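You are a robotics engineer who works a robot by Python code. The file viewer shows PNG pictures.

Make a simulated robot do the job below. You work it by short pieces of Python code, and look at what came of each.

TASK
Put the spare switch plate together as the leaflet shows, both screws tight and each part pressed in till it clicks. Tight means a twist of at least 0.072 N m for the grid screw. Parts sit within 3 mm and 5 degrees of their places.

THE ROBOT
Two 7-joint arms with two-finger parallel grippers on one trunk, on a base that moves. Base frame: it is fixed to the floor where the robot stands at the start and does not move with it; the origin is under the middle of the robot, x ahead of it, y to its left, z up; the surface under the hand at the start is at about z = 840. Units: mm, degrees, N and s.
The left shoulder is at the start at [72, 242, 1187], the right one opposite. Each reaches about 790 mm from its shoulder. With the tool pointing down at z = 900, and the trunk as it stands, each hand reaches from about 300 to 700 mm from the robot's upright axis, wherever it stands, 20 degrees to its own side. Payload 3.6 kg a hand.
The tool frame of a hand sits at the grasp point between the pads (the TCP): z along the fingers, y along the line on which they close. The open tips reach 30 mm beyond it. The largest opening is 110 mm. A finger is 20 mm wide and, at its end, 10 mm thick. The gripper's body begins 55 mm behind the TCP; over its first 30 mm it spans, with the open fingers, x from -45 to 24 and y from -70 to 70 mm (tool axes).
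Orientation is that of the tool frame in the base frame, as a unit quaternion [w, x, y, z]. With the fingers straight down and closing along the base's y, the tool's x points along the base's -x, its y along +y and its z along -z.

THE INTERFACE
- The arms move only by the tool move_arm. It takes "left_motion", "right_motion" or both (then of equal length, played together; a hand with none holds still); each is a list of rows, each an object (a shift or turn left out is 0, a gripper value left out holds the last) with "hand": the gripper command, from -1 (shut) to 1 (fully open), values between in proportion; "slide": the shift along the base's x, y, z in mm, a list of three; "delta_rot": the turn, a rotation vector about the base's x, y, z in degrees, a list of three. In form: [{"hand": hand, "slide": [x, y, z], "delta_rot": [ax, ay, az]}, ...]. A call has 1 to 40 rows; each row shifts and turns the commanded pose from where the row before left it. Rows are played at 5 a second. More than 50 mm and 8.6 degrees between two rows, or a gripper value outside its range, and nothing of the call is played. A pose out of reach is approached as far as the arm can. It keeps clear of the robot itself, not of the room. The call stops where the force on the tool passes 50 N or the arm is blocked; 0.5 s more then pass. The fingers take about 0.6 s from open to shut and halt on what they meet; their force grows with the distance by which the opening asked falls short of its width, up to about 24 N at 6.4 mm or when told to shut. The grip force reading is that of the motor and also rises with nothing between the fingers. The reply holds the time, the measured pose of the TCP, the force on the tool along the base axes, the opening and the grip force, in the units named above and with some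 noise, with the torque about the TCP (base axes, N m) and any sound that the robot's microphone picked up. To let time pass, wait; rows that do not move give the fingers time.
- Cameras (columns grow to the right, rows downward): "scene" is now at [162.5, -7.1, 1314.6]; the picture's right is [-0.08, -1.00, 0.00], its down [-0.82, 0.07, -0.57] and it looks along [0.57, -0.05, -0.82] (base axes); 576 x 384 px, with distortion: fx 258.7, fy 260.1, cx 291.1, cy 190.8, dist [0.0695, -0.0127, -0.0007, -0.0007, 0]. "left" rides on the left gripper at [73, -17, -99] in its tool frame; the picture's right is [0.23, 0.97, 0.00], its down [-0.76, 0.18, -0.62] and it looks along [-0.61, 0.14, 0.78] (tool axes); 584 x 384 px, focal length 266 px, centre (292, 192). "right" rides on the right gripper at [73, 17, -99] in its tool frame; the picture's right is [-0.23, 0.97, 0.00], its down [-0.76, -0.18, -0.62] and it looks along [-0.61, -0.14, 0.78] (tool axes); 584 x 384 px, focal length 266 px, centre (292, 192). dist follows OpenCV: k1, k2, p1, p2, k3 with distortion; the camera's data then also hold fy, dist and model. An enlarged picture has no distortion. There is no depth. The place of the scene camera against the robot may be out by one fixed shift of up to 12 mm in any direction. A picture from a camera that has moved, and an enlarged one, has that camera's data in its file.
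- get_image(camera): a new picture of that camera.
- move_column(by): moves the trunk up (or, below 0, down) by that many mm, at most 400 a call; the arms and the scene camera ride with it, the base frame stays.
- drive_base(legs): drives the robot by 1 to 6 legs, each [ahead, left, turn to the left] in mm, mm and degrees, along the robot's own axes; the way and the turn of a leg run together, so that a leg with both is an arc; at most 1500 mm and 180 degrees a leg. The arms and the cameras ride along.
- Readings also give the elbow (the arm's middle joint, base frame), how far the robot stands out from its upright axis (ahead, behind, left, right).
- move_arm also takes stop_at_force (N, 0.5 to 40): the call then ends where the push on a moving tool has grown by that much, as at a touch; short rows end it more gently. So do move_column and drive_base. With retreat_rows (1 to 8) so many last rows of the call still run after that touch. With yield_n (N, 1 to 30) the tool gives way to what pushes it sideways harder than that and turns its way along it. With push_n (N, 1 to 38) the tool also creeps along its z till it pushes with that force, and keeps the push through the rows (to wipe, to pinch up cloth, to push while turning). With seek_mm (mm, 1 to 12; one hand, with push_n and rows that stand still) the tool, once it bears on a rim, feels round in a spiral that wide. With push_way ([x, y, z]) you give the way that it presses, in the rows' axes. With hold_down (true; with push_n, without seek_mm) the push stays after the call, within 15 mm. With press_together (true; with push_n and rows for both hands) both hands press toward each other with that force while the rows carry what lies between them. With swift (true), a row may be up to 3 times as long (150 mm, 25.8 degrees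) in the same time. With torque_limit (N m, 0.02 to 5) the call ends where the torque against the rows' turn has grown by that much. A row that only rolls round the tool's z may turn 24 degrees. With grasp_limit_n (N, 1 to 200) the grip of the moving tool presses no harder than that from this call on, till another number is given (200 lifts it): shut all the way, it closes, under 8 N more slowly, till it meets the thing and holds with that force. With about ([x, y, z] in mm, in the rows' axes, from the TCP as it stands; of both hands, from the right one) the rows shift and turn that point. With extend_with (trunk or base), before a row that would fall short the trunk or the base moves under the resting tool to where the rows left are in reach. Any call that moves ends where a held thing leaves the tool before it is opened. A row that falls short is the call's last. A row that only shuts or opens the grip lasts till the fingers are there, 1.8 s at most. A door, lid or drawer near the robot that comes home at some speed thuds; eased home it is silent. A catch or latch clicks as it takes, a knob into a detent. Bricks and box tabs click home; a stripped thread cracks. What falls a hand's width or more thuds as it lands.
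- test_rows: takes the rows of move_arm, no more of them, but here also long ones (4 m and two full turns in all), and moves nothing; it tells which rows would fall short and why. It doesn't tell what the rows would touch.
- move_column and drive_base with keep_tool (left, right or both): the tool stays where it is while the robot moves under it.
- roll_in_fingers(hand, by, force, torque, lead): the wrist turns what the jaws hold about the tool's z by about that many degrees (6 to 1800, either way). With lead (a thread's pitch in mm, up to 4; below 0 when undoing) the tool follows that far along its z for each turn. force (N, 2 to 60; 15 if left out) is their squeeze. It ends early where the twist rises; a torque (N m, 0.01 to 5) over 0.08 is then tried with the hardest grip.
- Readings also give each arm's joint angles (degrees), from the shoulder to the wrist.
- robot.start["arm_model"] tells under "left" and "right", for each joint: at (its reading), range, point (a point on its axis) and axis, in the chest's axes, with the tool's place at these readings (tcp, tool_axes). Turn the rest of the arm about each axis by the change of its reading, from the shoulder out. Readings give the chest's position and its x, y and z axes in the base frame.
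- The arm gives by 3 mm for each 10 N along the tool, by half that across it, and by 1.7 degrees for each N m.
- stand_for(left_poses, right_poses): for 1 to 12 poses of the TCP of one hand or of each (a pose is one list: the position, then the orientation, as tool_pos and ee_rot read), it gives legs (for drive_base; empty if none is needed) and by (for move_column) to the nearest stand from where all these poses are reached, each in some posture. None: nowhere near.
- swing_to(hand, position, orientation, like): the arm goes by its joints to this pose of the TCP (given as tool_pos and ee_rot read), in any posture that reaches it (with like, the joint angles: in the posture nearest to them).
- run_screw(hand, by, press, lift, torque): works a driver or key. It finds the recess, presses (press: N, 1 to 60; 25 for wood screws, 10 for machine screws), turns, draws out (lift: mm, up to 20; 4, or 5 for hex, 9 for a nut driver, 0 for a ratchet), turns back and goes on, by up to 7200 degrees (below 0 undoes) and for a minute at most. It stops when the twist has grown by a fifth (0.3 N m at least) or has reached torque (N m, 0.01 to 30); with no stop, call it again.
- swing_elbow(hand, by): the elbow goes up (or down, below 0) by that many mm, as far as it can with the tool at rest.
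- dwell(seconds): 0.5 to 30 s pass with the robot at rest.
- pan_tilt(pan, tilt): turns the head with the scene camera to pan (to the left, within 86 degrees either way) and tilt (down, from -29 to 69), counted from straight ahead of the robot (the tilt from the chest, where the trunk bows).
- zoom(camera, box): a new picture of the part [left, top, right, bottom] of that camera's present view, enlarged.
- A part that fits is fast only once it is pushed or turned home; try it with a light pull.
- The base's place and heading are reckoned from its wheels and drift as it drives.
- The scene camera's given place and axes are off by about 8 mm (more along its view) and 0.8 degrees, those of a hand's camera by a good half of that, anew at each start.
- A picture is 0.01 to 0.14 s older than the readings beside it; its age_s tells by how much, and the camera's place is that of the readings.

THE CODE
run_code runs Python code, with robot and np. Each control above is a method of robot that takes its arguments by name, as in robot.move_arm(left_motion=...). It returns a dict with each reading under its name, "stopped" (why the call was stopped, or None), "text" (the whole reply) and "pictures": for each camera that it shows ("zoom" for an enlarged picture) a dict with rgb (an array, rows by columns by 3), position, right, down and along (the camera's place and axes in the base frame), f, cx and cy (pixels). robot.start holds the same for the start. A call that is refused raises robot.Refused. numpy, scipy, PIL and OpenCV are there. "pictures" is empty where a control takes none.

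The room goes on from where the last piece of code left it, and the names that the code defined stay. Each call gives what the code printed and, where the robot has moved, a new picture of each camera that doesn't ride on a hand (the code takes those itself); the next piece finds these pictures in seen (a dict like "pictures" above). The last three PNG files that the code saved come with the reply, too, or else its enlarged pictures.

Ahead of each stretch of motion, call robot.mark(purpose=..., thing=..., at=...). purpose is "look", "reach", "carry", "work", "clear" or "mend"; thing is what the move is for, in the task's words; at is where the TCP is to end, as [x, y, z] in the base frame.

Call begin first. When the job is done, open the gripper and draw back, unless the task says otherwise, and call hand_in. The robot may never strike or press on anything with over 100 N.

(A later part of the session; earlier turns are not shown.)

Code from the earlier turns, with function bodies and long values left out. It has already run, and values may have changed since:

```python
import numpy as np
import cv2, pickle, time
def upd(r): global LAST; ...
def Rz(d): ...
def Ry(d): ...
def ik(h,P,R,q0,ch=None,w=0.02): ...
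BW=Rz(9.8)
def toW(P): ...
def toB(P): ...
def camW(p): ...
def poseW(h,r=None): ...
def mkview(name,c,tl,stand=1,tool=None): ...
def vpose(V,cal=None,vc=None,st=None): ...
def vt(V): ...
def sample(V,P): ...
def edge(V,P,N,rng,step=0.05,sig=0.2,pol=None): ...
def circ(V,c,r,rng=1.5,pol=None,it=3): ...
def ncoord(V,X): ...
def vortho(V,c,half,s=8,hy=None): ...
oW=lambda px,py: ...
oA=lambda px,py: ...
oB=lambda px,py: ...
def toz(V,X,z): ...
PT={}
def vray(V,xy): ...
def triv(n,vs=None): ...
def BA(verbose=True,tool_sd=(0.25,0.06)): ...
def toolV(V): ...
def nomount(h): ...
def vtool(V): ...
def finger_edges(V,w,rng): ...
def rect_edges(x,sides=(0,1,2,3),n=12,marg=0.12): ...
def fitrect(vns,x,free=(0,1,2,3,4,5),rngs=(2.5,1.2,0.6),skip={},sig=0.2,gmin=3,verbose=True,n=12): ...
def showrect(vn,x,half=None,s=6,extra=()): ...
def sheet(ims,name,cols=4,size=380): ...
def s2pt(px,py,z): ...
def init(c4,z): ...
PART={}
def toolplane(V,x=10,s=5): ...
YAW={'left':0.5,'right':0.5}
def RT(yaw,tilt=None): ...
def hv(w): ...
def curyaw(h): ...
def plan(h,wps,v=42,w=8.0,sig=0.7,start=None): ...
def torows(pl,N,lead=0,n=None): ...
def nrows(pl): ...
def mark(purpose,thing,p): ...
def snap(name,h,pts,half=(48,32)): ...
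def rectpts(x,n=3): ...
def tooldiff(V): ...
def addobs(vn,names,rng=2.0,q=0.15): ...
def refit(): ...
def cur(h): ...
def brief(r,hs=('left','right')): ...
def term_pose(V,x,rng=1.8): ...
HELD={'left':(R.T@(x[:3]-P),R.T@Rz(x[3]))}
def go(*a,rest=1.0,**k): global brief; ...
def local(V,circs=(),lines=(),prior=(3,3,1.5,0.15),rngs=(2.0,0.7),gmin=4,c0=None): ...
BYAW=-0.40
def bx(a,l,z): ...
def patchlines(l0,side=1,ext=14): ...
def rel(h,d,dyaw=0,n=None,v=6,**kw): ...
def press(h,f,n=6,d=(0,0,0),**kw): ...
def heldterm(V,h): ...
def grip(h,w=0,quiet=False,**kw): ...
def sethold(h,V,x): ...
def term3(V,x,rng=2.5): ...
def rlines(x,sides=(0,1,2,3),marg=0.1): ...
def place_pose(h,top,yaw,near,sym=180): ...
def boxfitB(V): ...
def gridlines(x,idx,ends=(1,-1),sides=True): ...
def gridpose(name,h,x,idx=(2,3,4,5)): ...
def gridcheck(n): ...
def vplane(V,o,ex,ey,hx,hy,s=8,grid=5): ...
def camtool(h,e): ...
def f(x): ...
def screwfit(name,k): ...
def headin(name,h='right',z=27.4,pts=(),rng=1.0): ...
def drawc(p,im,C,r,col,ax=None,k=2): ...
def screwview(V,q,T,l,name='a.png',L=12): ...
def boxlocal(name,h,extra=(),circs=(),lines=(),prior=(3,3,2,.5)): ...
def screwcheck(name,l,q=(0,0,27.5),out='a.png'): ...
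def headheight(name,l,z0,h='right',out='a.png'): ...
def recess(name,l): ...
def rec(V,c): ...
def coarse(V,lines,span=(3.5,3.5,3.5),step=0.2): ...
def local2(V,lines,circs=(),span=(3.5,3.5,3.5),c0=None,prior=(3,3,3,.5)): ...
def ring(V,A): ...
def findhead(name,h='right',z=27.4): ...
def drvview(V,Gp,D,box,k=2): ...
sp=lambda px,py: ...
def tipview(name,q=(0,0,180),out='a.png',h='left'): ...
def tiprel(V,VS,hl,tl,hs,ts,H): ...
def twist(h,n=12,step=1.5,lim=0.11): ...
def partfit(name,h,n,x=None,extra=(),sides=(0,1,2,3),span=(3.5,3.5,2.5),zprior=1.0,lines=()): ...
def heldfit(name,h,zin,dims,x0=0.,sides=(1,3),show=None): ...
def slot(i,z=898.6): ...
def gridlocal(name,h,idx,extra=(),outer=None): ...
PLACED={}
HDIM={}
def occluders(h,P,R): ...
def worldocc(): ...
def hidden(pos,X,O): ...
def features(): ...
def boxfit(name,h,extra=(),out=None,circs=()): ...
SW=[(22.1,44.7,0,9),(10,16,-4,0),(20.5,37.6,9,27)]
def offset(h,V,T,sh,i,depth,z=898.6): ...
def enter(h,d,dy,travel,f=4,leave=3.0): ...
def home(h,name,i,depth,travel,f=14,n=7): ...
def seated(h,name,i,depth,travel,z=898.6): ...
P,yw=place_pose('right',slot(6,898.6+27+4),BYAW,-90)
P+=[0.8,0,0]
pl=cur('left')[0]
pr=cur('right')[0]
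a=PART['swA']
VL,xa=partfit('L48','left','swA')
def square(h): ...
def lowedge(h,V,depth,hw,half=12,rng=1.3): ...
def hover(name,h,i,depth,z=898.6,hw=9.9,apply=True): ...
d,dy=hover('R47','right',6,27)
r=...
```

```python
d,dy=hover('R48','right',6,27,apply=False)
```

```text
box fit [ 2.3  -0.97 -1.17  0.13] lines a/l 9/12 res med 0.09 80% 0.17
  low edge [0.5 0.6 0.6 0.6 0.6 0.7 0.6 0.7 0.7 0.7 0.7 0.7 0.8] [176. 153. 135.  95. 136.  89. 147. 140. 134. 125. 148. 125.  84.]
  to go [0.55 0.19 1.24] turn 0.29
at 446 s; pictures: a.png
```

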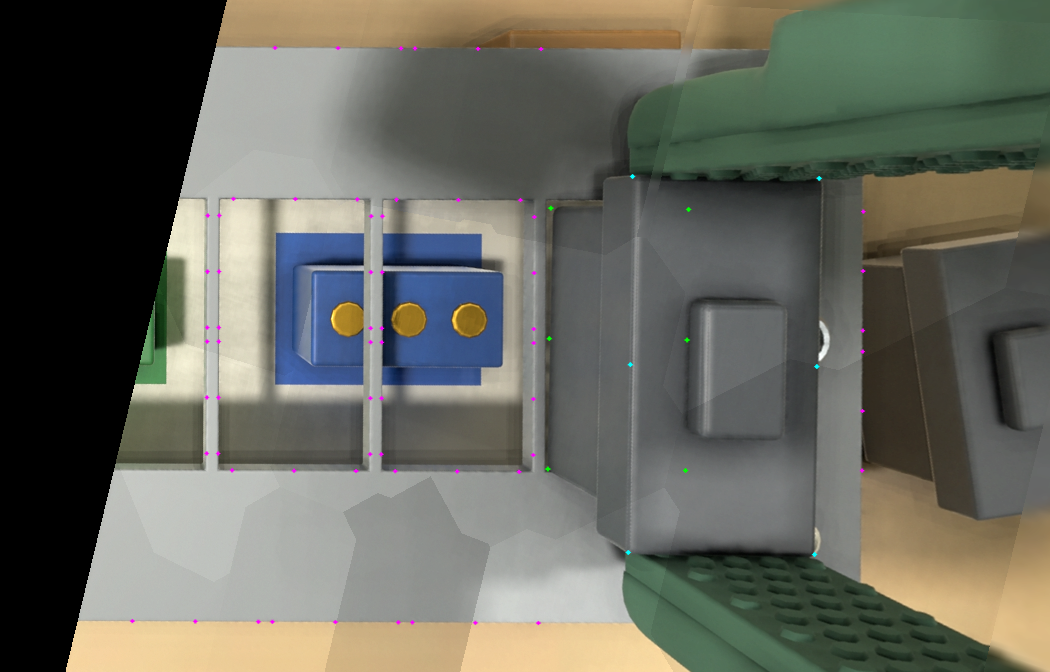

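```python
def slidein(h,d,dy,f=5,n=9):
    rows=[{'slide':(BW.T@np.array([d[0],d[1],0.])).tolist(),'delta_rot':[0,0,float(dy)]}]+[{}]*(n-1); YAW[h]+=dy
    r=upd(robot.move_arm(**{h+'_motion':rows},push_n=f)); brief(r,[h]); return r
z0=cur('right')[0][2]
r=slidein('right',[0.55,0.2],1.0)
if z0-cur('right')[0][2]>6:
    r=press('right',16,n=7); time.sleep(.5); e=seated('right','R49',6,27,18)
else: d,dy=hover('R49','right',6,27,apply=False)
```

```text
t=448.3 stopped=None
 right P=[ -4.96 -80.8  935.  ] d=[ 0.7 -0.1  1.9] yaw=-89.34 lean=[ 0.01 -0.24] w=44.2 grip=24.3 F=[-0.6 -0.5 -0.5] T=[-0.06  0.03 -0.01] q=[108, 26, -112, 122, -116, 84, -19]
  left_mean force: [0.07, -0.14, 0.11] | right_mean force: [-0.42, -0.25, 0.18] | right joints allow a turn about the tool's z of: [220.0, -160.0]
t=449.9 stopped=None
 right P=[ -4.97 -81.05 931.58] d=[-1.2 -0.5  1.6] yaw=-89.41 lean=[ 0.08 -0.16] w=44.2 grip=24.1 F=[-0.6 -2.6 14.7] T=[-0.06  0.06 -0.02] q=[108, 26, -112, 122, -117, 83, -19]
  left_mean force: [0.12, -0.18, 0.1] | right_mean force: [-1.16, -2.46, 13.28] | right joints allow a turn about the tool's z of: [220.0, -160.0] | heard: snap
  box fit [ 1.47 -1.   -1.44  0.1 ] lines a/l 9/10 res med 0.07 80% 0.12
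  left to seat [ 0.14 -0.16 -0.24]
at 450 s; pictures: scene, a.png
```

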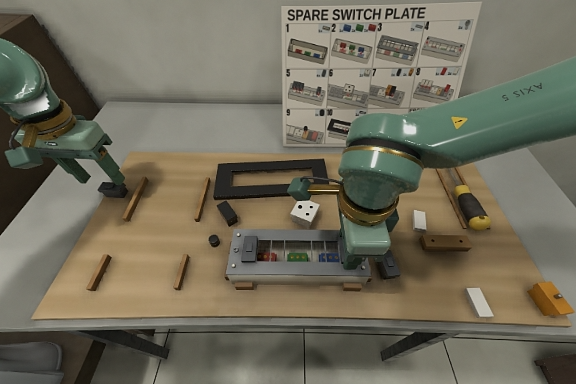

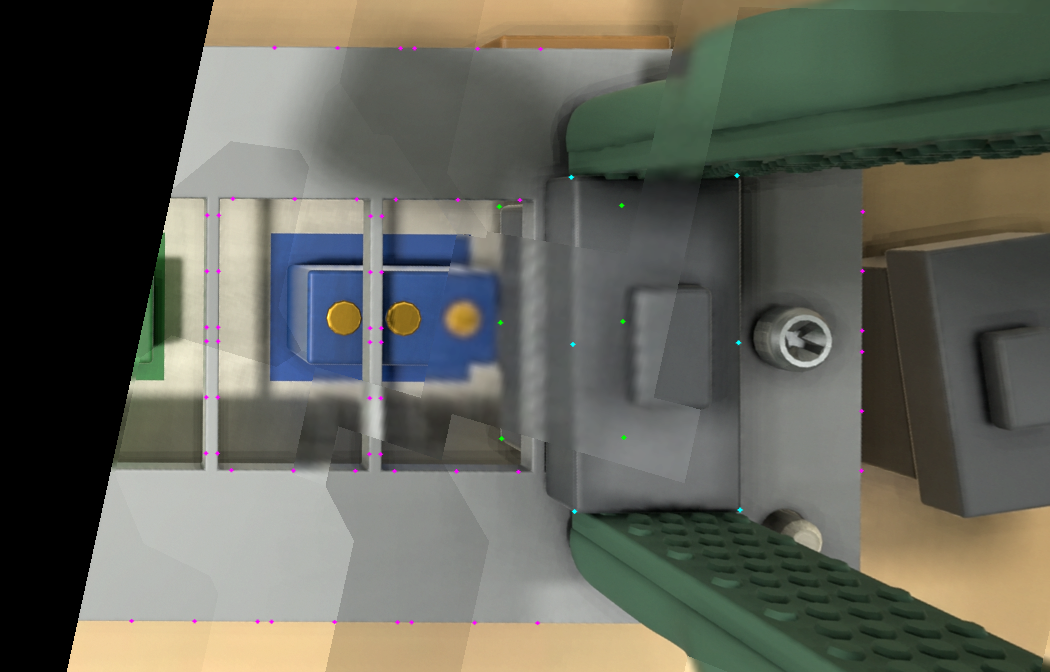

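```python
def hover(name,h,i,depth,z=898.6,hw=9.9,apply=True):
    P,R=cur(h); q=HELD[h][0]
    V,T,sh=boxfit(name,h,extra=[P+R@(q+[hw,j,depth]) for j in(-13,0,13)]+[P+R@(q+[-11,j,0]) for j in(-15,15)],out='a.png')
    t=lowedge(h,V,depth,hw)
    if apply and abs(t)<0.8: HELD[h][0][0]+=t*0.6
    return offset(h,V,T,sh,i,depth,z)
PLACED[6]=9; HDIM['right']=None
mark('clear','switch',[-5,-80,965])
grip('right',57,quiet=True)
pr=cur('right')[0]; c=PART['swC']
mark('reach','switches',xa[:3]+[0,0,25.2])
go(left=[dict(p=xa[:3]+[0,0,25.2],yaw=xa[3]-90,v=12,w=56)],
   right=[dict(p=[pr[0],pr[1],962],v=18),dict(p=[c[0]+1,c[1]+4,964],yaw=c[3]-90,w=58,v=30),dict(p=[c[0]+1,c[1],932],v=16)])
VL,xa=partfit('L49','left','swA',xa); VR,xc=partfit('R50','right','swC')
sheet([VL['full']['rgb'],showrect('L49',xa),VR['full']['rgb'],showrect('R50',xc)],'a.png',cols=4,size=380)
```

```text
t=450.9 stopped=None
 right P=[ -5.19 -81.11 930.95] d=[ 0.  -0.1  1.8] yaw=-89.25 lean=[ 0.01 -0.2 ] w=56.7 grip=0.2 F=[ 0.2 -0.2 -0.5] T=[ 0.01 -0.03 -0.02] q=[108, 26, -112, 122, -117, 83, -19]
  left_mean force: [0.12, -0.25, 0.32] | right_mean force: [-0.08, -0.15, 0.52] | right joints allow a turn about the tool's z of: [220.0, -160.0]
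t=453.2 stopped=None
 left P=[150.28 393.69 902.  ] d=[1.5 1.5 1.2] yaw=-3.04 lean=[0.14 0.09] w=56.6 grip=0.1 F=[ 0.   1.5 -0.4] T=[-0.01  0.03  0.  ] q=[100, 56, -110, 83, 118, -85, 47]
 right P=[ -15.28 -155.16  928.4 ] d=[ 0.5 -0.7  1.3] yaw=-82.30 lean=[-0.28  0.26] w=56.7 grip=0.2 F=[-0.7 -0.4 -0.1] T=[0.02 0.   0.02] q=[110, 40, -118, 130, -119, 81, -32]
  left joints allow a turn about the tool's z of: [220.0, -130.0] | right joints allow a turn about the tool's z of: [240.0, -150.0]
  local shift [ 0.44  0.07 -0.36  0.07] {'l0': 0.04, 'l1': -0.17, 'l2': 0.07, 'l3': -0.1}
  coarse [-0.7 -1.7 -0.5]
  swA [151.32 393.05 876.07  86.86] in tool [-1.01 -0.63 25.93]
  local shift [-0.2  -0.23 -0.46  0.27] {'l0': 0.03, 'l1': -0.04, 'l2': 0.02, 'l3': -0.04}
  coarse [ 1.1 -0.3  0.5]
  swC [ -14.87 -156.29  876.83    8.45] in tool [-1.44  0.47 51.56]
at 453 s; pictures: scene, a.png
```

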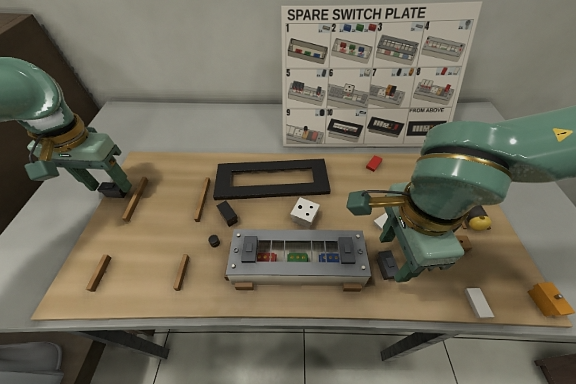

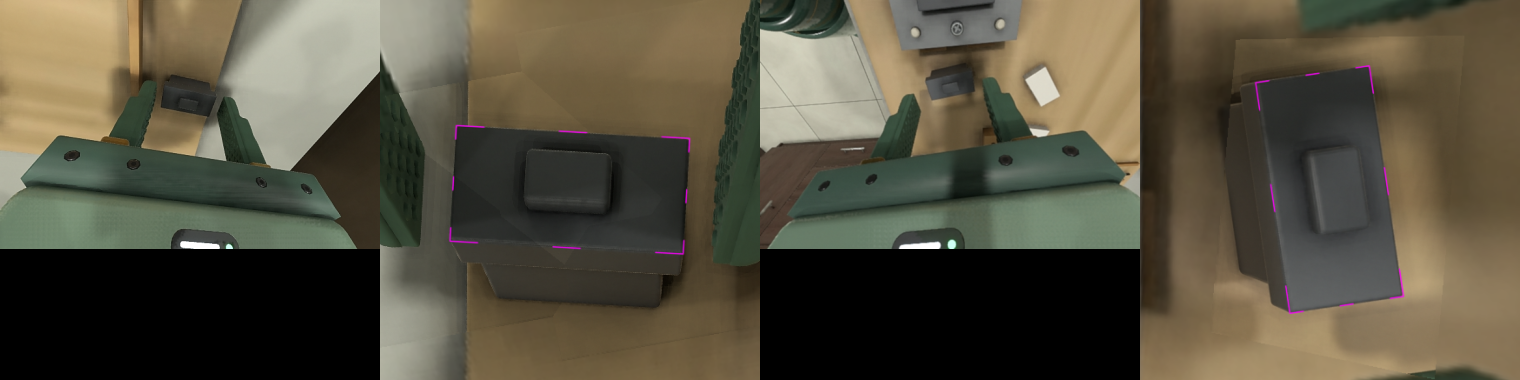

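```python
def carrypath(h,P,yw,lift=945,top=980,v=20):
    p=cur(h)[0]; u=(p-P)*[1,1,0]; u/=np.linalg.norm(u)
    return [dict(p=[p[0],p[1],lift],v=v),dict(p=np.r_[(P+u*12)[:2],max(top,P[2]+22)],yaw=yw),dict(p=P+[0,0,13],v=14),dict(p=P,v=9)]
grip('left',0)
V,y=heldfit('L50','left',25.93+.35,[44.7,22.1],-1.0); HDIM['left']=SW
P,yw=place_pose('left',slot(1,898.6+27+4),BYAW,-90); P+=[0.8,-2.0,0]; print(P,yw)
mark('carry','switch',P-[0,0,22])
go(left=carrypath('left',P,yw),right=[dict(p=xc[:3]+[0,0,25.2],yaw=xc[3]-90,v=12,w=56)])
VR,xc=partfit('R51','right','swC',xc)
d,dy=hover('L51','left',1,27)
```

```text
t=454.2 stopped=None
 left P=[149.98 393.7  901.62] d=[1.4 1.5 1.3] yaw=-3.06 lean=[0.09 0.01] w=44.1 grip=23.7 F=[-0.   0.7  0. ] T=[ 0.01  0.   -0.02] q=[100, 56, -110, 83, 118, -85, 47]
  left_mean force: [0.09, -0.12, 0.08] | right_mean force: [-0.18, -0.08, -0.1] | left joints allow a turn about the tool's z of: [220.0, -130.0]
  local shift [ 0.1  -0.01 -0.   -0.73] {'l0': -0.22, 'l1': -0.17}
left in tool [-2.    0.   26.28] turn 90.73
[ -4.74462783  60.23842053 955.88      ] -89.6666502844865
t=458.2 stopped=None
 left P=[ -3.91  61.61 955.56] d=[-0.2 -2.2  2. ] yaw=-89.69 lean=[-0.18  0.07] w=44.1 grip=24.0 F=[-0.4 -0.1  0.1] T=[ 0.02 -0.01  0.01] q=[103, 24, -103, 120, 117, -94, 34]
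 right P=[ -14.14 -156.15  900.07] d=[-0.2 -0.8  1.5] yaw=-81.35 lean=[ 0.19 -0.22] w=56.7 grip=0.0 F=[-0.7  0.9 -0.3] T=[-0.04  0.04  0.01] q=[107, 39, -120, 129, -123, 79, -31]
  left joints allow a turn about the tool's z of: [240.0, -180.0] | right joints allow a turn about the tool's z of: [240.0, -150.0]
  local shift [-0.04 -0.13 -0.08 -0.14] {'l0': 0.03, 'l1': -0.05, 'l2': 0.05, 'l3': -0.1}
  coarse [ 0.7  0.3 -1.3]
  swC [ -14.21 -156.13  875.44    8.31] in tool [ 0.15 -0.13 24.63]
  box fit [ 1.01  0.4  -0.84  0.1 ] lines a/l 8/6 res med 0.04 80% 0.07
  low edge [0.4 0.5 0.4 0.4 0.4 0.4 0.4 0.4 0.3 0.4 0.3 0.3 0.3] [195. 518. 207. 172. 219. 280. 186. 180. 251. 261. 482. 527. 476.]
  to go [-0.45  0.76 -4.52] turn 0.13
at 458 s; pictures: scene, a.png
```

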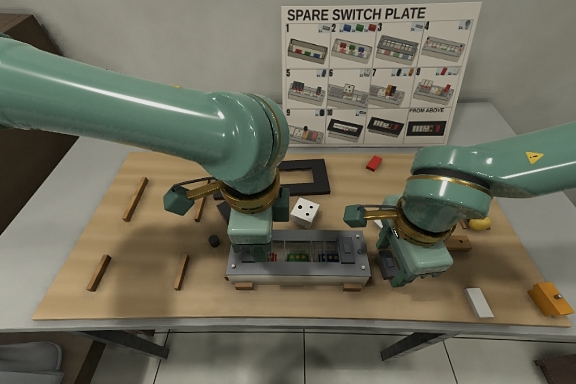

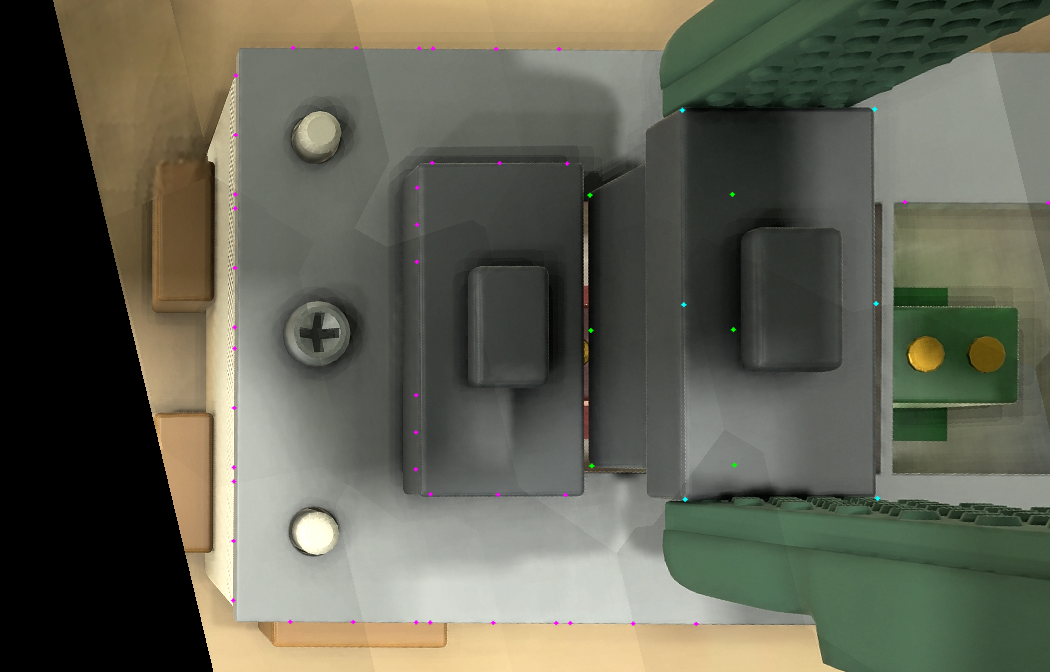

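```python
def insert(h,name,i,d,dy,depth,travel,z=898.6,f=16,hw=9.9):
    z0=cur(h)[0][2]; n=int(np.ceil((-d[2]+travel-3)/1.6))+1
    r=slidein(h,d,dy,f=5,n=n); sunk=z0-cur(h)[0][2]+d[2]; print('  past the mouth',round(sunk,1))
    if sunk>min(5,travel-3.5):
        r=press(h,f,n=7); time.sleep(.5); seated(h,name,i,depth,travel,z); return r
    return hover(name,h,i,depth,z,hw=hw,apply=False)
mark('work','switch',cur('left')[0]+d-[0,0,18])
res=insert('left','L52',1,d,-0.1,27,18)
```

```text
t=461.5 stopped=None
 left P=[ -4.42  63.06 944.01] d=[ 0.4 -0.9  1. ] yaw=-89.90 lean=[-0.12 -0.19] w=44.1 grip=23.9 F=[ 0.2 -3.2  1.4] T=[-0.11  0.01 -0.03] q=[101, 24, -103, 120, 114, -93, 33]
  left_mean force: [-0.19, -1.29, 1.78] | right_mean force: [0.0, 0.06, 0.14] | left joints allow a turn about the tool's z of: [240.0, -180.0]
  past the mouth 7.0
t=463.1 stopped=None
 left P=[ -4.95  61.93 933.23] d=[ 0.5 -1.1  1.1] yaw=-89.78 lean=[ 0.13 -0.23] w=44.1 grip=23.9 F=[-2.5 -0.3 14.6] T=[-0.03 -0.01 -0.02] q=[100, 24, -104, 119, 112, -92, 33]
  left_mean force: [-0.8, -2.21, 6.54] | right_mean force: [-0.19, -0.11, 0.0] | left joints allow a turn about the tool's z of: [230.0, -170.0] | heard: snap
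  box fit [0.61 0.7  0.54 0.12] lines a/l 6/12 res med 0.10 80% 0.16
  left to seat [ 0.09 -1.01 -1.18]
at 463 s; pictures: scene, a.png
```

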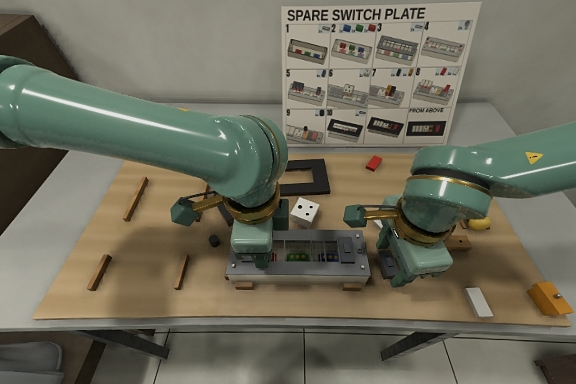

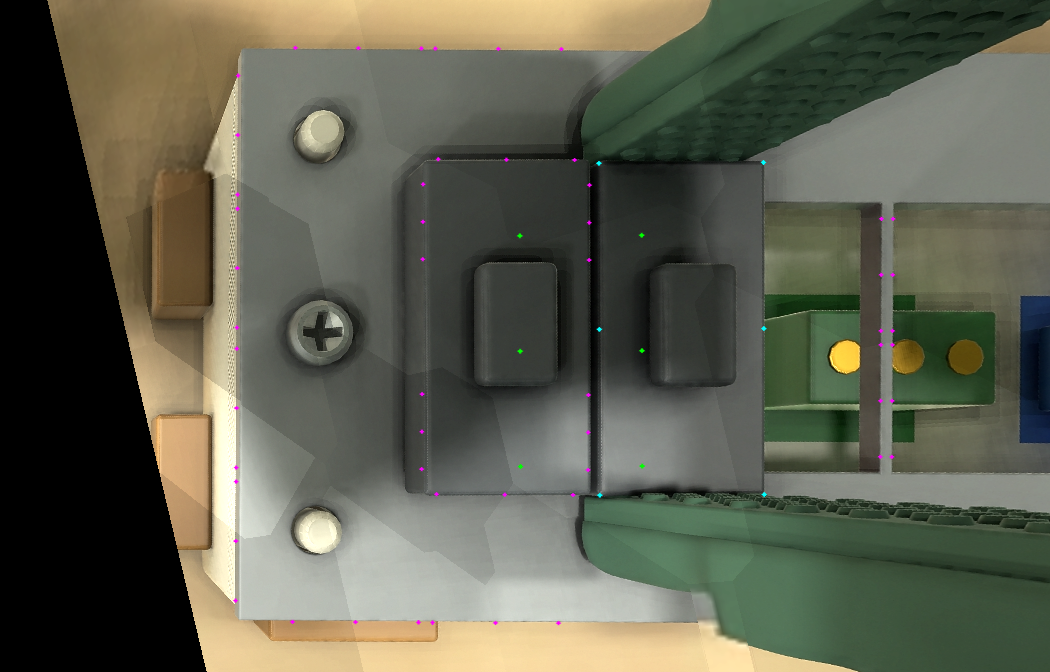

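```python
PLACED[1]=9; HDIM['left']=None
mark('clear','switch',[-5,62,975])
grip(['left','right'],[57,0])
V,y=heldfit('R52','right',24.63+.25,[44.7,22.1],0.1); HDIM['right']=SW
P,yw=place_pose('right',slot(2,898.6+27+4),BYAW,-90); P+=[1.3,-2.0,0]; pl=cur('left')[0]; print(P,yw)
mark('carry','switch',P-[0,0,22])
go(left=[dict(p=[pl[0],pl[1],972],v=20),dict(p=[70,290,975],yaw=PART['black'][3]-90,w=60)],right=carrypath('right',P,yw,lift=962),lead={'right':3})
d,dy=hover('R53','right',2,27)
```

```text
t=464.9 stopped=None
 left P=[ -4.71  61.98 933.43] d=[ 0.5 -1.2  1.1] yaw=-89.78 lean=[ 0.11 -0.23] w=57.1 grip=0.2 F=[-0.2  0.7 -0.1] T=[-0.01  0.01  0.04] q=[100, 24, -104, 119, 112, -92, 33]
 right P=[ -14.06 -156.35  899.91] d=[-0.8 -0.4  2.3] yaw=-81.36 lean=[ 0.11 -0.24] w=43.9 grip=24.0 F=[-0.6  0.2  0.5] T=[ 0.01  0.   -0.03] q=[107, 39, -120, 129, -123, 79, -31]
  left_mean force: [-0.22, 0.01, -0.16] | right_mean force: [0.12, 0.35, 0.23] | left joints allow a turn about the tool's z of: [240.0, -170.0] | right joints allow a turn about the tool's z of: [240.0, -150.0]
  local shift [-0.    0.02 -0.    0.08] {'l0': -0.05, 'l1': -0.13}
right in tool [-0.13  0.   24.88] turn 89.91
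[ -4.39451716  35.07375253 954.48      ] -90.48469556187408
t=468.4 stopped=None
 left P=[ 70.65 289.79 969.54] d=[0.4 0.  0.6] yaw=-53.51 lean=[-0.19 -0.03] w=60.0 grip=0.1 F=[-0.1  0.5  0.5] T=[ 0.   -0.01  0.01] q=[107, 60, -106, 113, 120, -97, 28]
 right P=[ -3.5   33.92 955.76] d=[0.5 1.  1.6] yaw=-90.65 lean=[0.19 0.22] w=43.9 grip=23.4 F=[-0.3 -0.1 -0.3] T=[-0.03 -0.01  0.02] q=[107, 6, -105, 106, -112, 88, -16]
  left joints allow a turn about the tool's z of: [210.0, -150.0] | right joints allow a turn about the tool's z of: [220.0, -160.0]
  box fit [ 2.03 -2.06 -1.03  0.39] lines a/l 8/12 res med 0.10 80% 0.17
  low edge [0.2 0.2 0.2 0.2 0.2 0.2 0.2 0.2 0.3 0.2 0.2 0.2 0.2] [ 83.  93. 368. 336. 344. 360. 141. 150. 148. 151. 147. 150. 315.]
  to go [-0.35  0.77 -6.32] turn 0.55
at 468 s; pictures: scene, a.png
```

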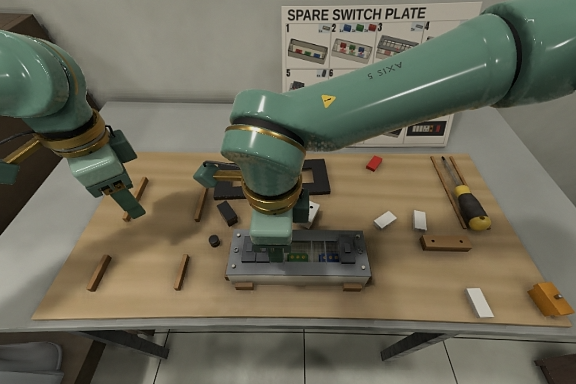

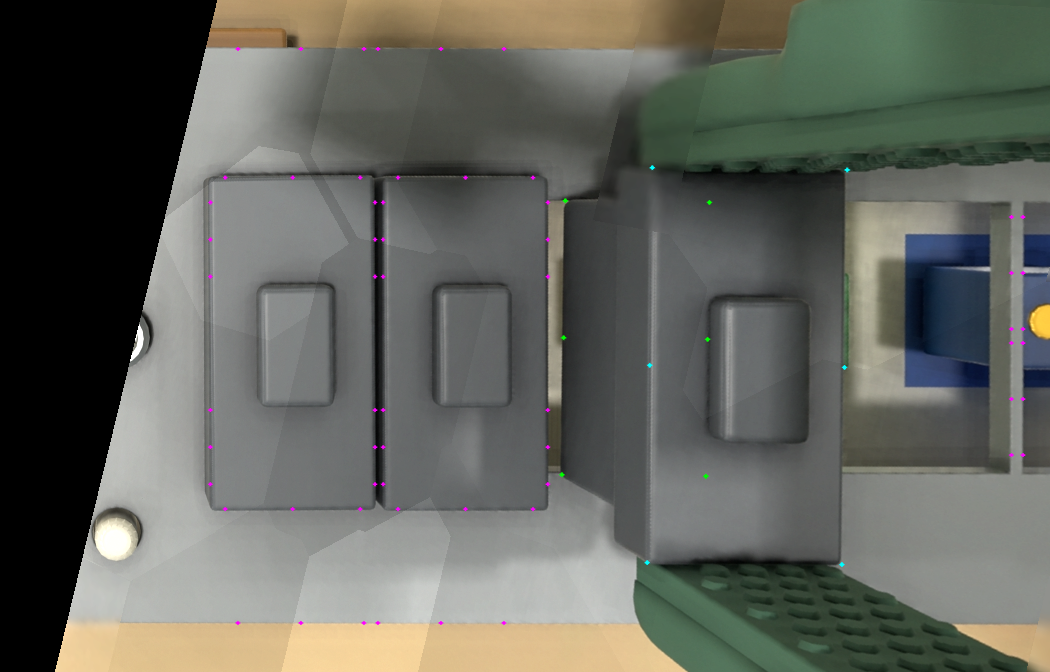

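```python
mark('work','switch',cur('right')[0]+d-[0,0,18])
res=insert('right','R54',2,d,dy,27,18)
```

```text
t=471.8 stopped=None
 right P=[ -4.89  35.42 937.85] d=[0.  1.  2.6] yaw=-89.80 lean=[0.24 0.14] w=43.9 grip=23.9 F=[ 1.8 -0.2  0.1] T=[-0.03 -0.05 -0.03] q=[105, 5, -107, 106, -113, 86, -15]
  left_mean force: [-0.13, -0.03, -0.02] | right_mean force: [0.78, -0.12, 1.32] | right joints allow a turn about the tool's z of: [220.0, -160.0]
  past the mouth 11.6
t=473.4 stopped=None
 right P=[ -5.16  35.9  931.13] d=[0.1 1.2 3. ] yaw=-89.88 lean=[0.31 0.14] w=43.9 grip=24.2 F=[ 3.3 -1.8 14.6] T=[-0.1   0.01 -0.01] q=[104, 5, -107, 106, -114, 86, -15]
  left_mean force: [-0.05, 0.09, -0.17] | right_mean force: [2.86, -0.96, 11.38] | right joints allow a turn about the tool's z of: [220.0, -160.0] | heard: snap
  box fit [ 0.79 -1.09 -1.42  0.38] lines a/l 9/8 res med 0.10 80% 0.19
  left to seat [0.03 0.16 0.07]
at 473 s; pictures: scene, a.png
```

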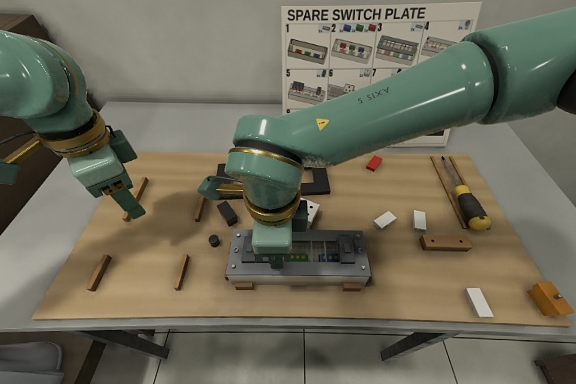

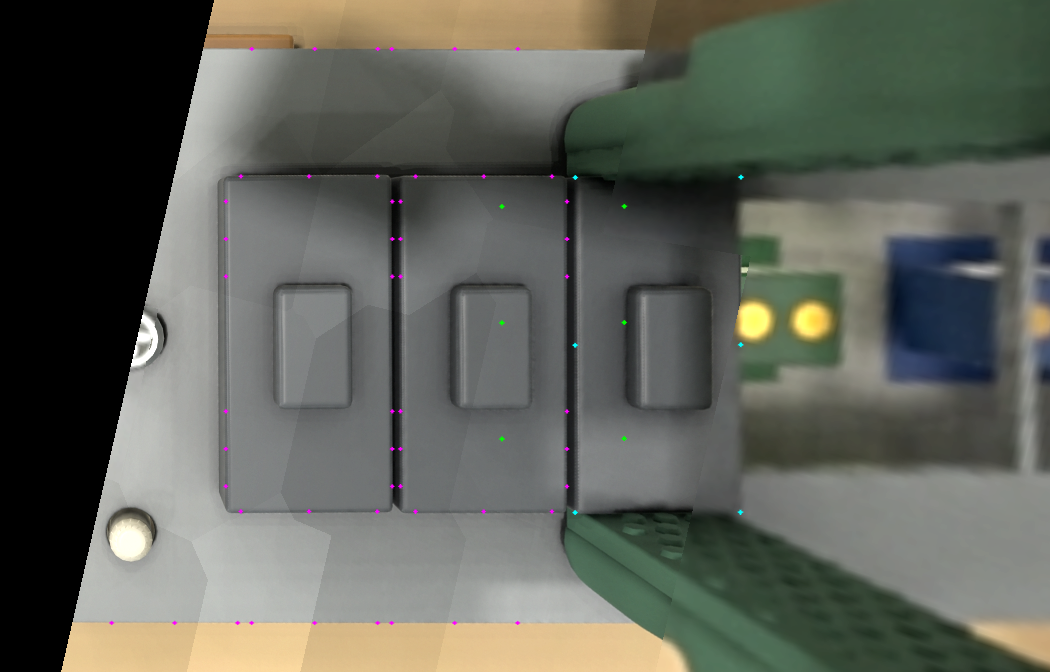

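```python
PLACED[2]=9; HDIM['right']=None
mark('clear','switch',[-5,36,962])
grip('right',57,quiet=True)
pr=cur('right')[0]; k=PART['sock']
mark('reach','socket',k[:3]+[0,0,22.7])
go(right=[dict(p=[pr[0],pr[1],964],v=18),dict(p=[k[0]-2,k[1]+2,964],yaw=k[3]-90,w=60,v=30),dict(p=[k[0]+1,k[1],934],v=16)])
VR,xk=partfit('R55','right','sock',extra=[PT['k1'],PT['k2'],PT['k3']])
T,sh=local(VR,[(PT['k1'],4.3),(PT['k2'],3.25),(PT['k3'],3.25)],rlines(PART['sock']),c0=k[:3]*[1,1,0],prior=(3,3,3,2),rngs=(2.5,.8,.5)); print(T(k[:3]),k[3]+sh[3])
KH=[(Rz(k[3]).T@(PT[j]-k[:3])) for j in('k1','k2','k3')]; print(np.round(KH,2))
sheet([VR['full']['rgb'],showrect('R55',xk)],'a.png',cols=2,size=500)
```

```text
t=474.9 stopped=None
 right P=[ -4.14  35.9  932.24] d=[-0.9  1.5  2.2] yaw=-89.77 lean=[0.13 0.1 ] w=57.1 grip=0.0 F=[0.2 0.3 0. ] T=[-0.   -0.05 -0.02] q=[104, 5, -107, 105, -114, 86, -15]
  left_mean force: [-0.19, -0.28, -0.2] | right_mean force: [-0.37, 0.08, 0.5] | right joints allow a turn about the tool's z of: [220.0, -160.0]
t=478.1 stopped=None
 right P=[ 94.17 -14.34 926.55] d=[-0.8  0.1  3.1] yaw=-25.65 lean=[-0.41  0.17] w=60.2 grip=0.1 F=[ 1.  -0.3  0.6] T=[-0.02 -0.    0.  ] q=[108, 10, -114, 92, -103, 80, -99]
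  right joints allow a turn about the tool's z of: [300.0, -70.0]
  local shift [ 0.3  -0.26 -0.55  0.06] {'l0': 0.05, 'l1': -0.08, 'l2': 0.03, 'l3': -0.05}
  coarse [ 1.5 -0.7 -0.7]
  sock [ 94.43 -14.46 878.17  64.77] in tool [-6.500e-01  3.000e-02  4.838e+01]
  local shift [ 1.76 -0.96 -1.27  0.08] {'c0a': -0.08, 'c0l': 0.0, 'c1a': -0.06, 'c1l': 0.05, 'c2a': -0.01, 'c2l': -0.02, 'l0': 0.05, 'l1': -0.12, 'l2': 0.03, 'l3': -0.0}
[ 94.3915562  -14.452535   878.14869115] 64.79399934227166
[[11.32 -0.09  0.54]
 [-9.15 -9.46  0.51]
 [-9.08  9.4   0.53]]
at 478 s; pictures: scene, a.png
```

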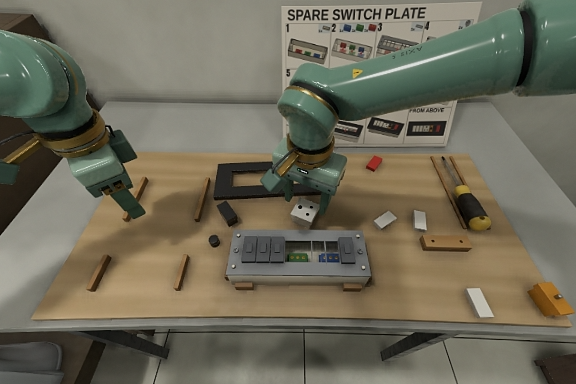

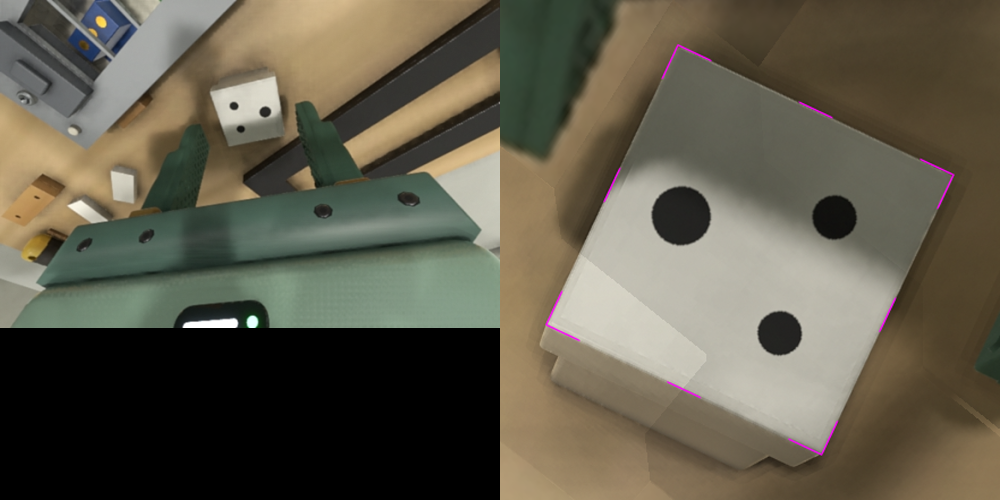

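```python
go(right=[dict(p=xk[:3]+[0,0,22.7],yaw=xk[3]-90,v=12,w=57)])
grip('right',0)
def sockfit(name):
    P,R=cur('right'); x=np.r_[P+R@np.array([0,0,22.7]),np.degrees(np.arctan2(R[1,1],R[0,1])),44.76,45.47]
    hs=[x[:3]+Rz(x[3])@np.array(q) for q in([11.32,0,.53],[-9.12,-9.43,.53],[-9.12,9.43,.53])]
    V=snap(name,'right',hs+rectpts(x))
    T,sh=local(V,list(zip(hs,(4.3,3.25,3.25))),rlines(x,(1,3)),c0=x[:3]*[1,1,0],prior=(3,3,3,2),rngs=(2.2,.8,.5))
    y=np.r_[T(x[:3]),x[3]+sh[3],x[4:]]; sethold('right',V,y); return V,y
V,y=sockfit('R56'); HDIM['right']=[(45.5,44.7,0,12),(43.1,37.6,12,30)]
P,yw=place_pose('right',slot(3,898.6+29.7+4),BYAW,-90,sym=360); P+=[1.3,-2.0,0]; print(P,yw)
mark('carry','socket',P-[0,0,22])
go(right=carrypath('right',P,yw,lift=965))
V,y=sockfit('R57')
d,dy=hover('R58','right',3,29.7,hw=21.55)
```

```text
t=479.7 stopped=None
 right P=[ 93.24 -13.36 900.02] d=[-1.5  0.1  2.8] yaw=-25.17 lean=[0.43 0.04] w=57.3 grip=0.1 F=[-1.  -0.4 -0.3] T=[-0.01 -0.   -0.01] q=[105, 10, -116, 91, -106, 77, -98]
  right joints allow a turn about the tool's z of: [300.0, -70.0]
t=480.7 stopped=None
 right P=[ 92.75 -13.03 901.32] d=[-0.5  0.1  2. ] yaw=-25.20 lean=[ 0.29 -0.15] w=43.9 grip=24.2 F=[ 0.1  0.1 -1.1] T=[ 0.01  0.02 -0.02] q=[105, 10, -116, 91, -106, 77, -98]
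  left_mean force: [0.18, -0.01, -0.1] | right_mean force: [0.15, 0.06, 0.06] | right joints allow a turn about the tool's z of: [300.0, -70.0]
  local shift [ 1.06 -0.59 -0.19  0.06] {'c0a': 0.01, 'c0l': 0.02, 'c1a': -0.05, 'c1l': -0.01, 'c2a': -0.01, 'c2l': 0.01, 'l0': -0.0, 'l1': -0.0}
right in tool [-1.21 -0.08 22.89] turn 89.94
[ -4.55118607   1.15188259 955.19346732] -90.46400472225854
t=484.3 stopped=None
 right P=[-2.0100e+00 -7.8000e-01  9.5585e+02] d=[-0.4  2.   0.9] yaw=-90.26 lean=[-0.1  -0.09] w=43.9 grip=23.9 F=[-0.1 -0.  -0.1] T=[0.03 0.01 0.  ] q=[108, 12, -107, 112, -111, 86, -16]
  right joints allow a turn about the tool's z of: [220.0, -160.0]
  local shift [-0.07 -1.05 -0.08 -0.01] {'c0a': 0.01, 'c0l': -0.06, 'c1a': -0.0, 'c1l': -0.03, 'c2a': -0.01, 'c2l': -0.11, 'l0': 0.05, 'l1': -0.05}
right in tool [-1.05 -0.06 22.78] turn 90.01
  box fit [ 2.02 -2.04 -0.23  0.45] lines a/l 8/8 res med 0.04 80% 0.12
  low edge [ 0.4 -0.7  0.3  0.4  0.4  0.4  0.4  0.4  0.4  0.4  0.3  0.4  0.4] [206.  28. 143. 242. 240. 221. 168. 211. 233. 229. 173. 258. 210.]
  to go [-1.75  1.58 -5.  ] turn 0.31
at 484 s; pictures: scene, a.png
```

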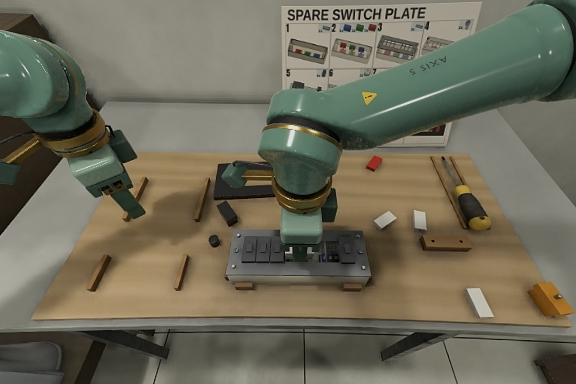

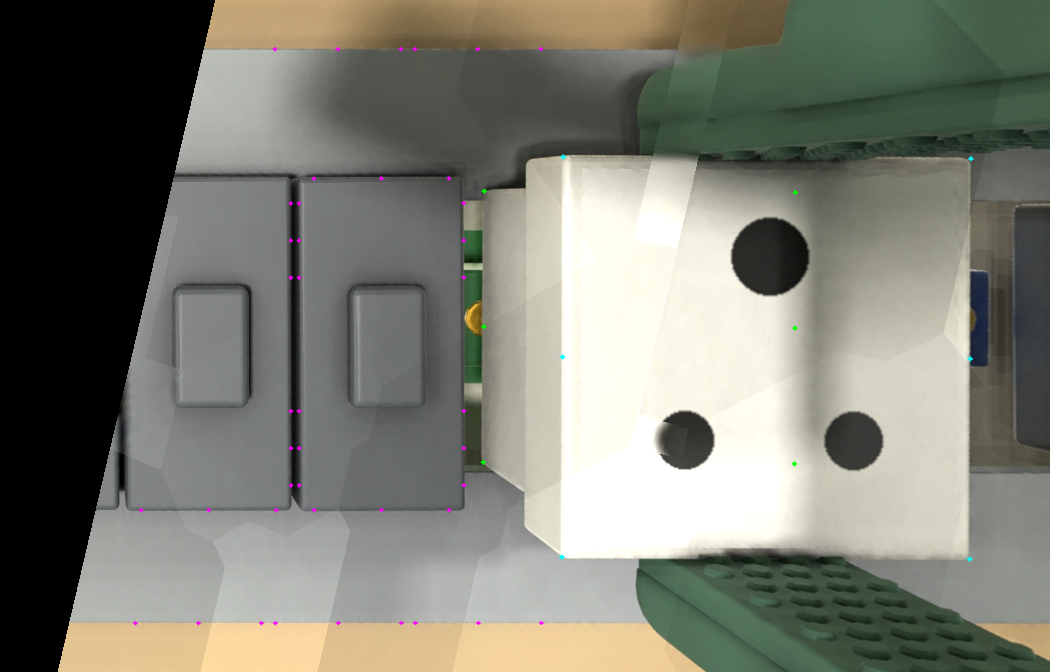

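```python
HELD['right'][0][0]=-1.05
mark('work','socket',cur('right')[0]+d-[0,0,18])
res=insert('right','R59',3,np.array([-1.75,1.8,-5.0]),dy,29.7,18,hw=21.9)
```

```text
t=487.4 stopped=None
 right P=[ -4.49   1.52 933.42] d=[-1.3  2.2  3.1] yaw=-89.81 lean=[ 0.12 -0.05] w=43.9 grip=23.4 F=[ 0.9 -0.6  1.9] T=[-0.06 -0.04 -0.03] q=[106, 11, -109, 111, -113, 84, -15]
  left_mean force: [-0.11, -0.02, -0.05] | right_mean force: [0.38, -0.51, 0.02] | right joints allow a turn about the tool's z of: [220.0, -160.0]
  past the mouth 17.4
t=489.0 stopped=None
 right P=[ -3.85   2.1  932.6 ] d=[-1.9  1.2  1.3] yaw=-89.88 lean=[ 0.03 -0.16] w=43.9 grip=23.7 F=[ 2.1 -2.5 14.6] T=[-0.11  0.   -0.03] q=[106, 10, -109, 111, -114, 84, -15]
  left_mean force: [0.05, -0.01, 0.04] | right_mean force: [0.53, -2.08, 13.35] | right joints allow a turn about the tool's z of: [220.0, -160.0] | heard: snap
  box fit [ 2.12 -0.99 -0.99  0.41] lines a/l 8/9 res med 0.05 80% 0.12
  left to seat [-0.06 -0.04  0.51]
at 489 s; pictures: scene, a.png
```

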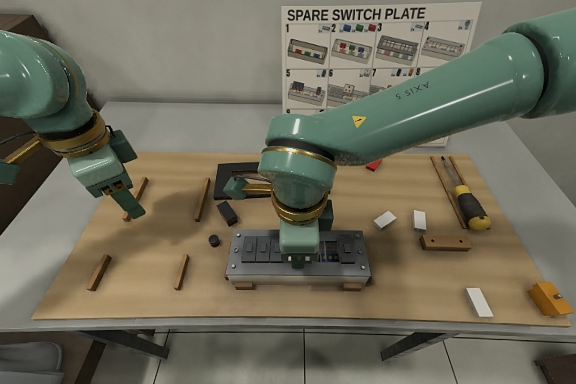

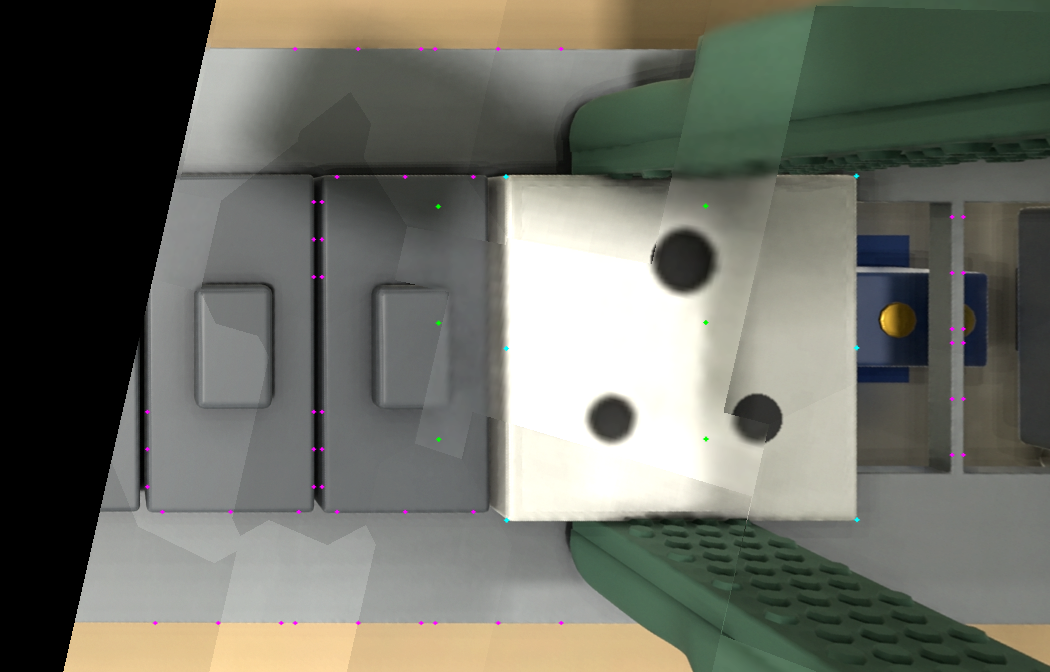

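```python
PLACED[3]=12; HDIM['right']=None
mark('clear','socket',[-4,2,965])
grip('right',57,quiet=True)
pr=cur('right')[0]; k=PART['black']; o=PART['orange']
pathR=[dict(p=[pr[0],pr[1],970],v=20),dict(p=[o[0]+3,o[1]+14,975],yaw=o[3]-90,w=60),dict(p=[o[0]+1,o[1],945],v=16)]
pathL=[dict(p=[k[0],k[1]+8,965],yaw=k[3]-90,v=30),dict(p=[k[0],k[1],930],v=16)]
mark('reach','black blank and orange dimmer',k[:3]+[0,0,22.7])
go(left=pathL,right=pathR,lead={'left':5})
VL,xk=partfit('L60','left','black'); VR,xo=partfit('R60','right','orange')
sheet([VL['full']['rgb'],showrect('L60',xk),VR['full']['rgb'],showrect('R60',xo)],'a.png',cols=4,size=380)
```

```text
t=490.0 stopped=None
 right P=[ -4.18   2.49 932.03] d=[-0.7  0.2  1. ] yaw=-89.81 lean=[ 0.06 -0.11] w=56.8 grip=0.1 F=[-0.5  0.6 -0.1] T=[0.02 0.01 0.01] q=[106, 10, -109, 111, -113, 84, -15]
  left_mean force: [-0.43, 0.14, -0.07] | right_mean force: [-0.02, -0.22, 0.86] | right joints allow a turn about the tool's z of: [220.0, -160.0]
t=493.7 stopped=None
 left P=[ 89.58 142.31 928.87] d=[0.4 1.  0.1] yaw=-53.39 lean=[-0.3   0.04] w=60.0 grip=0.1 F=[ 0.4  0.2 -0.7] T=[ 0.01 -0.04  0.  ] q=[101, 34, -106, 105, 115, -90, 43]
 right P=[ -65.17 -390.42  939.06] d=[-0.9  0.8  1.5] yaw=-81.93 lean=[ 0.03 -0.05] w=59.7 grip=0.0 F=[0.4 0.1 0.4] T=[-0.02 -0.01  0.  ] q=[123, 96, -126, 135, -131, 100, -88]
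  left joints allow a turn about the tool's z of: [230.0, -150.0] | right joints allow a turn about the tool's z of: [260.0, -80.0]
  local shift [-0.05  0.14  0.13  0.11] {'l0': 0.04, 'l1': -0.1, 'l2': 0.05, 'l3': -0.08}
  coarse [ 1.1 -2.1 -1.1]
  black [ 90.7  141.75 878.83  36.76] in tool [-1.31  0.75 50.03]
  local shift [0.07 0.16 0.34 0.19] {'l0': 0.05, 'l1': -0.15, 'l2': 0.05, 'l3': -0.15}
  coarse [ 1.9 -0.5 -0.9]
  orange [ -64.06 -390.78  878.55    8.3 ] in tool [-0.45  1.03 60.51]
at 494 s; pictures: scene, a.png
```

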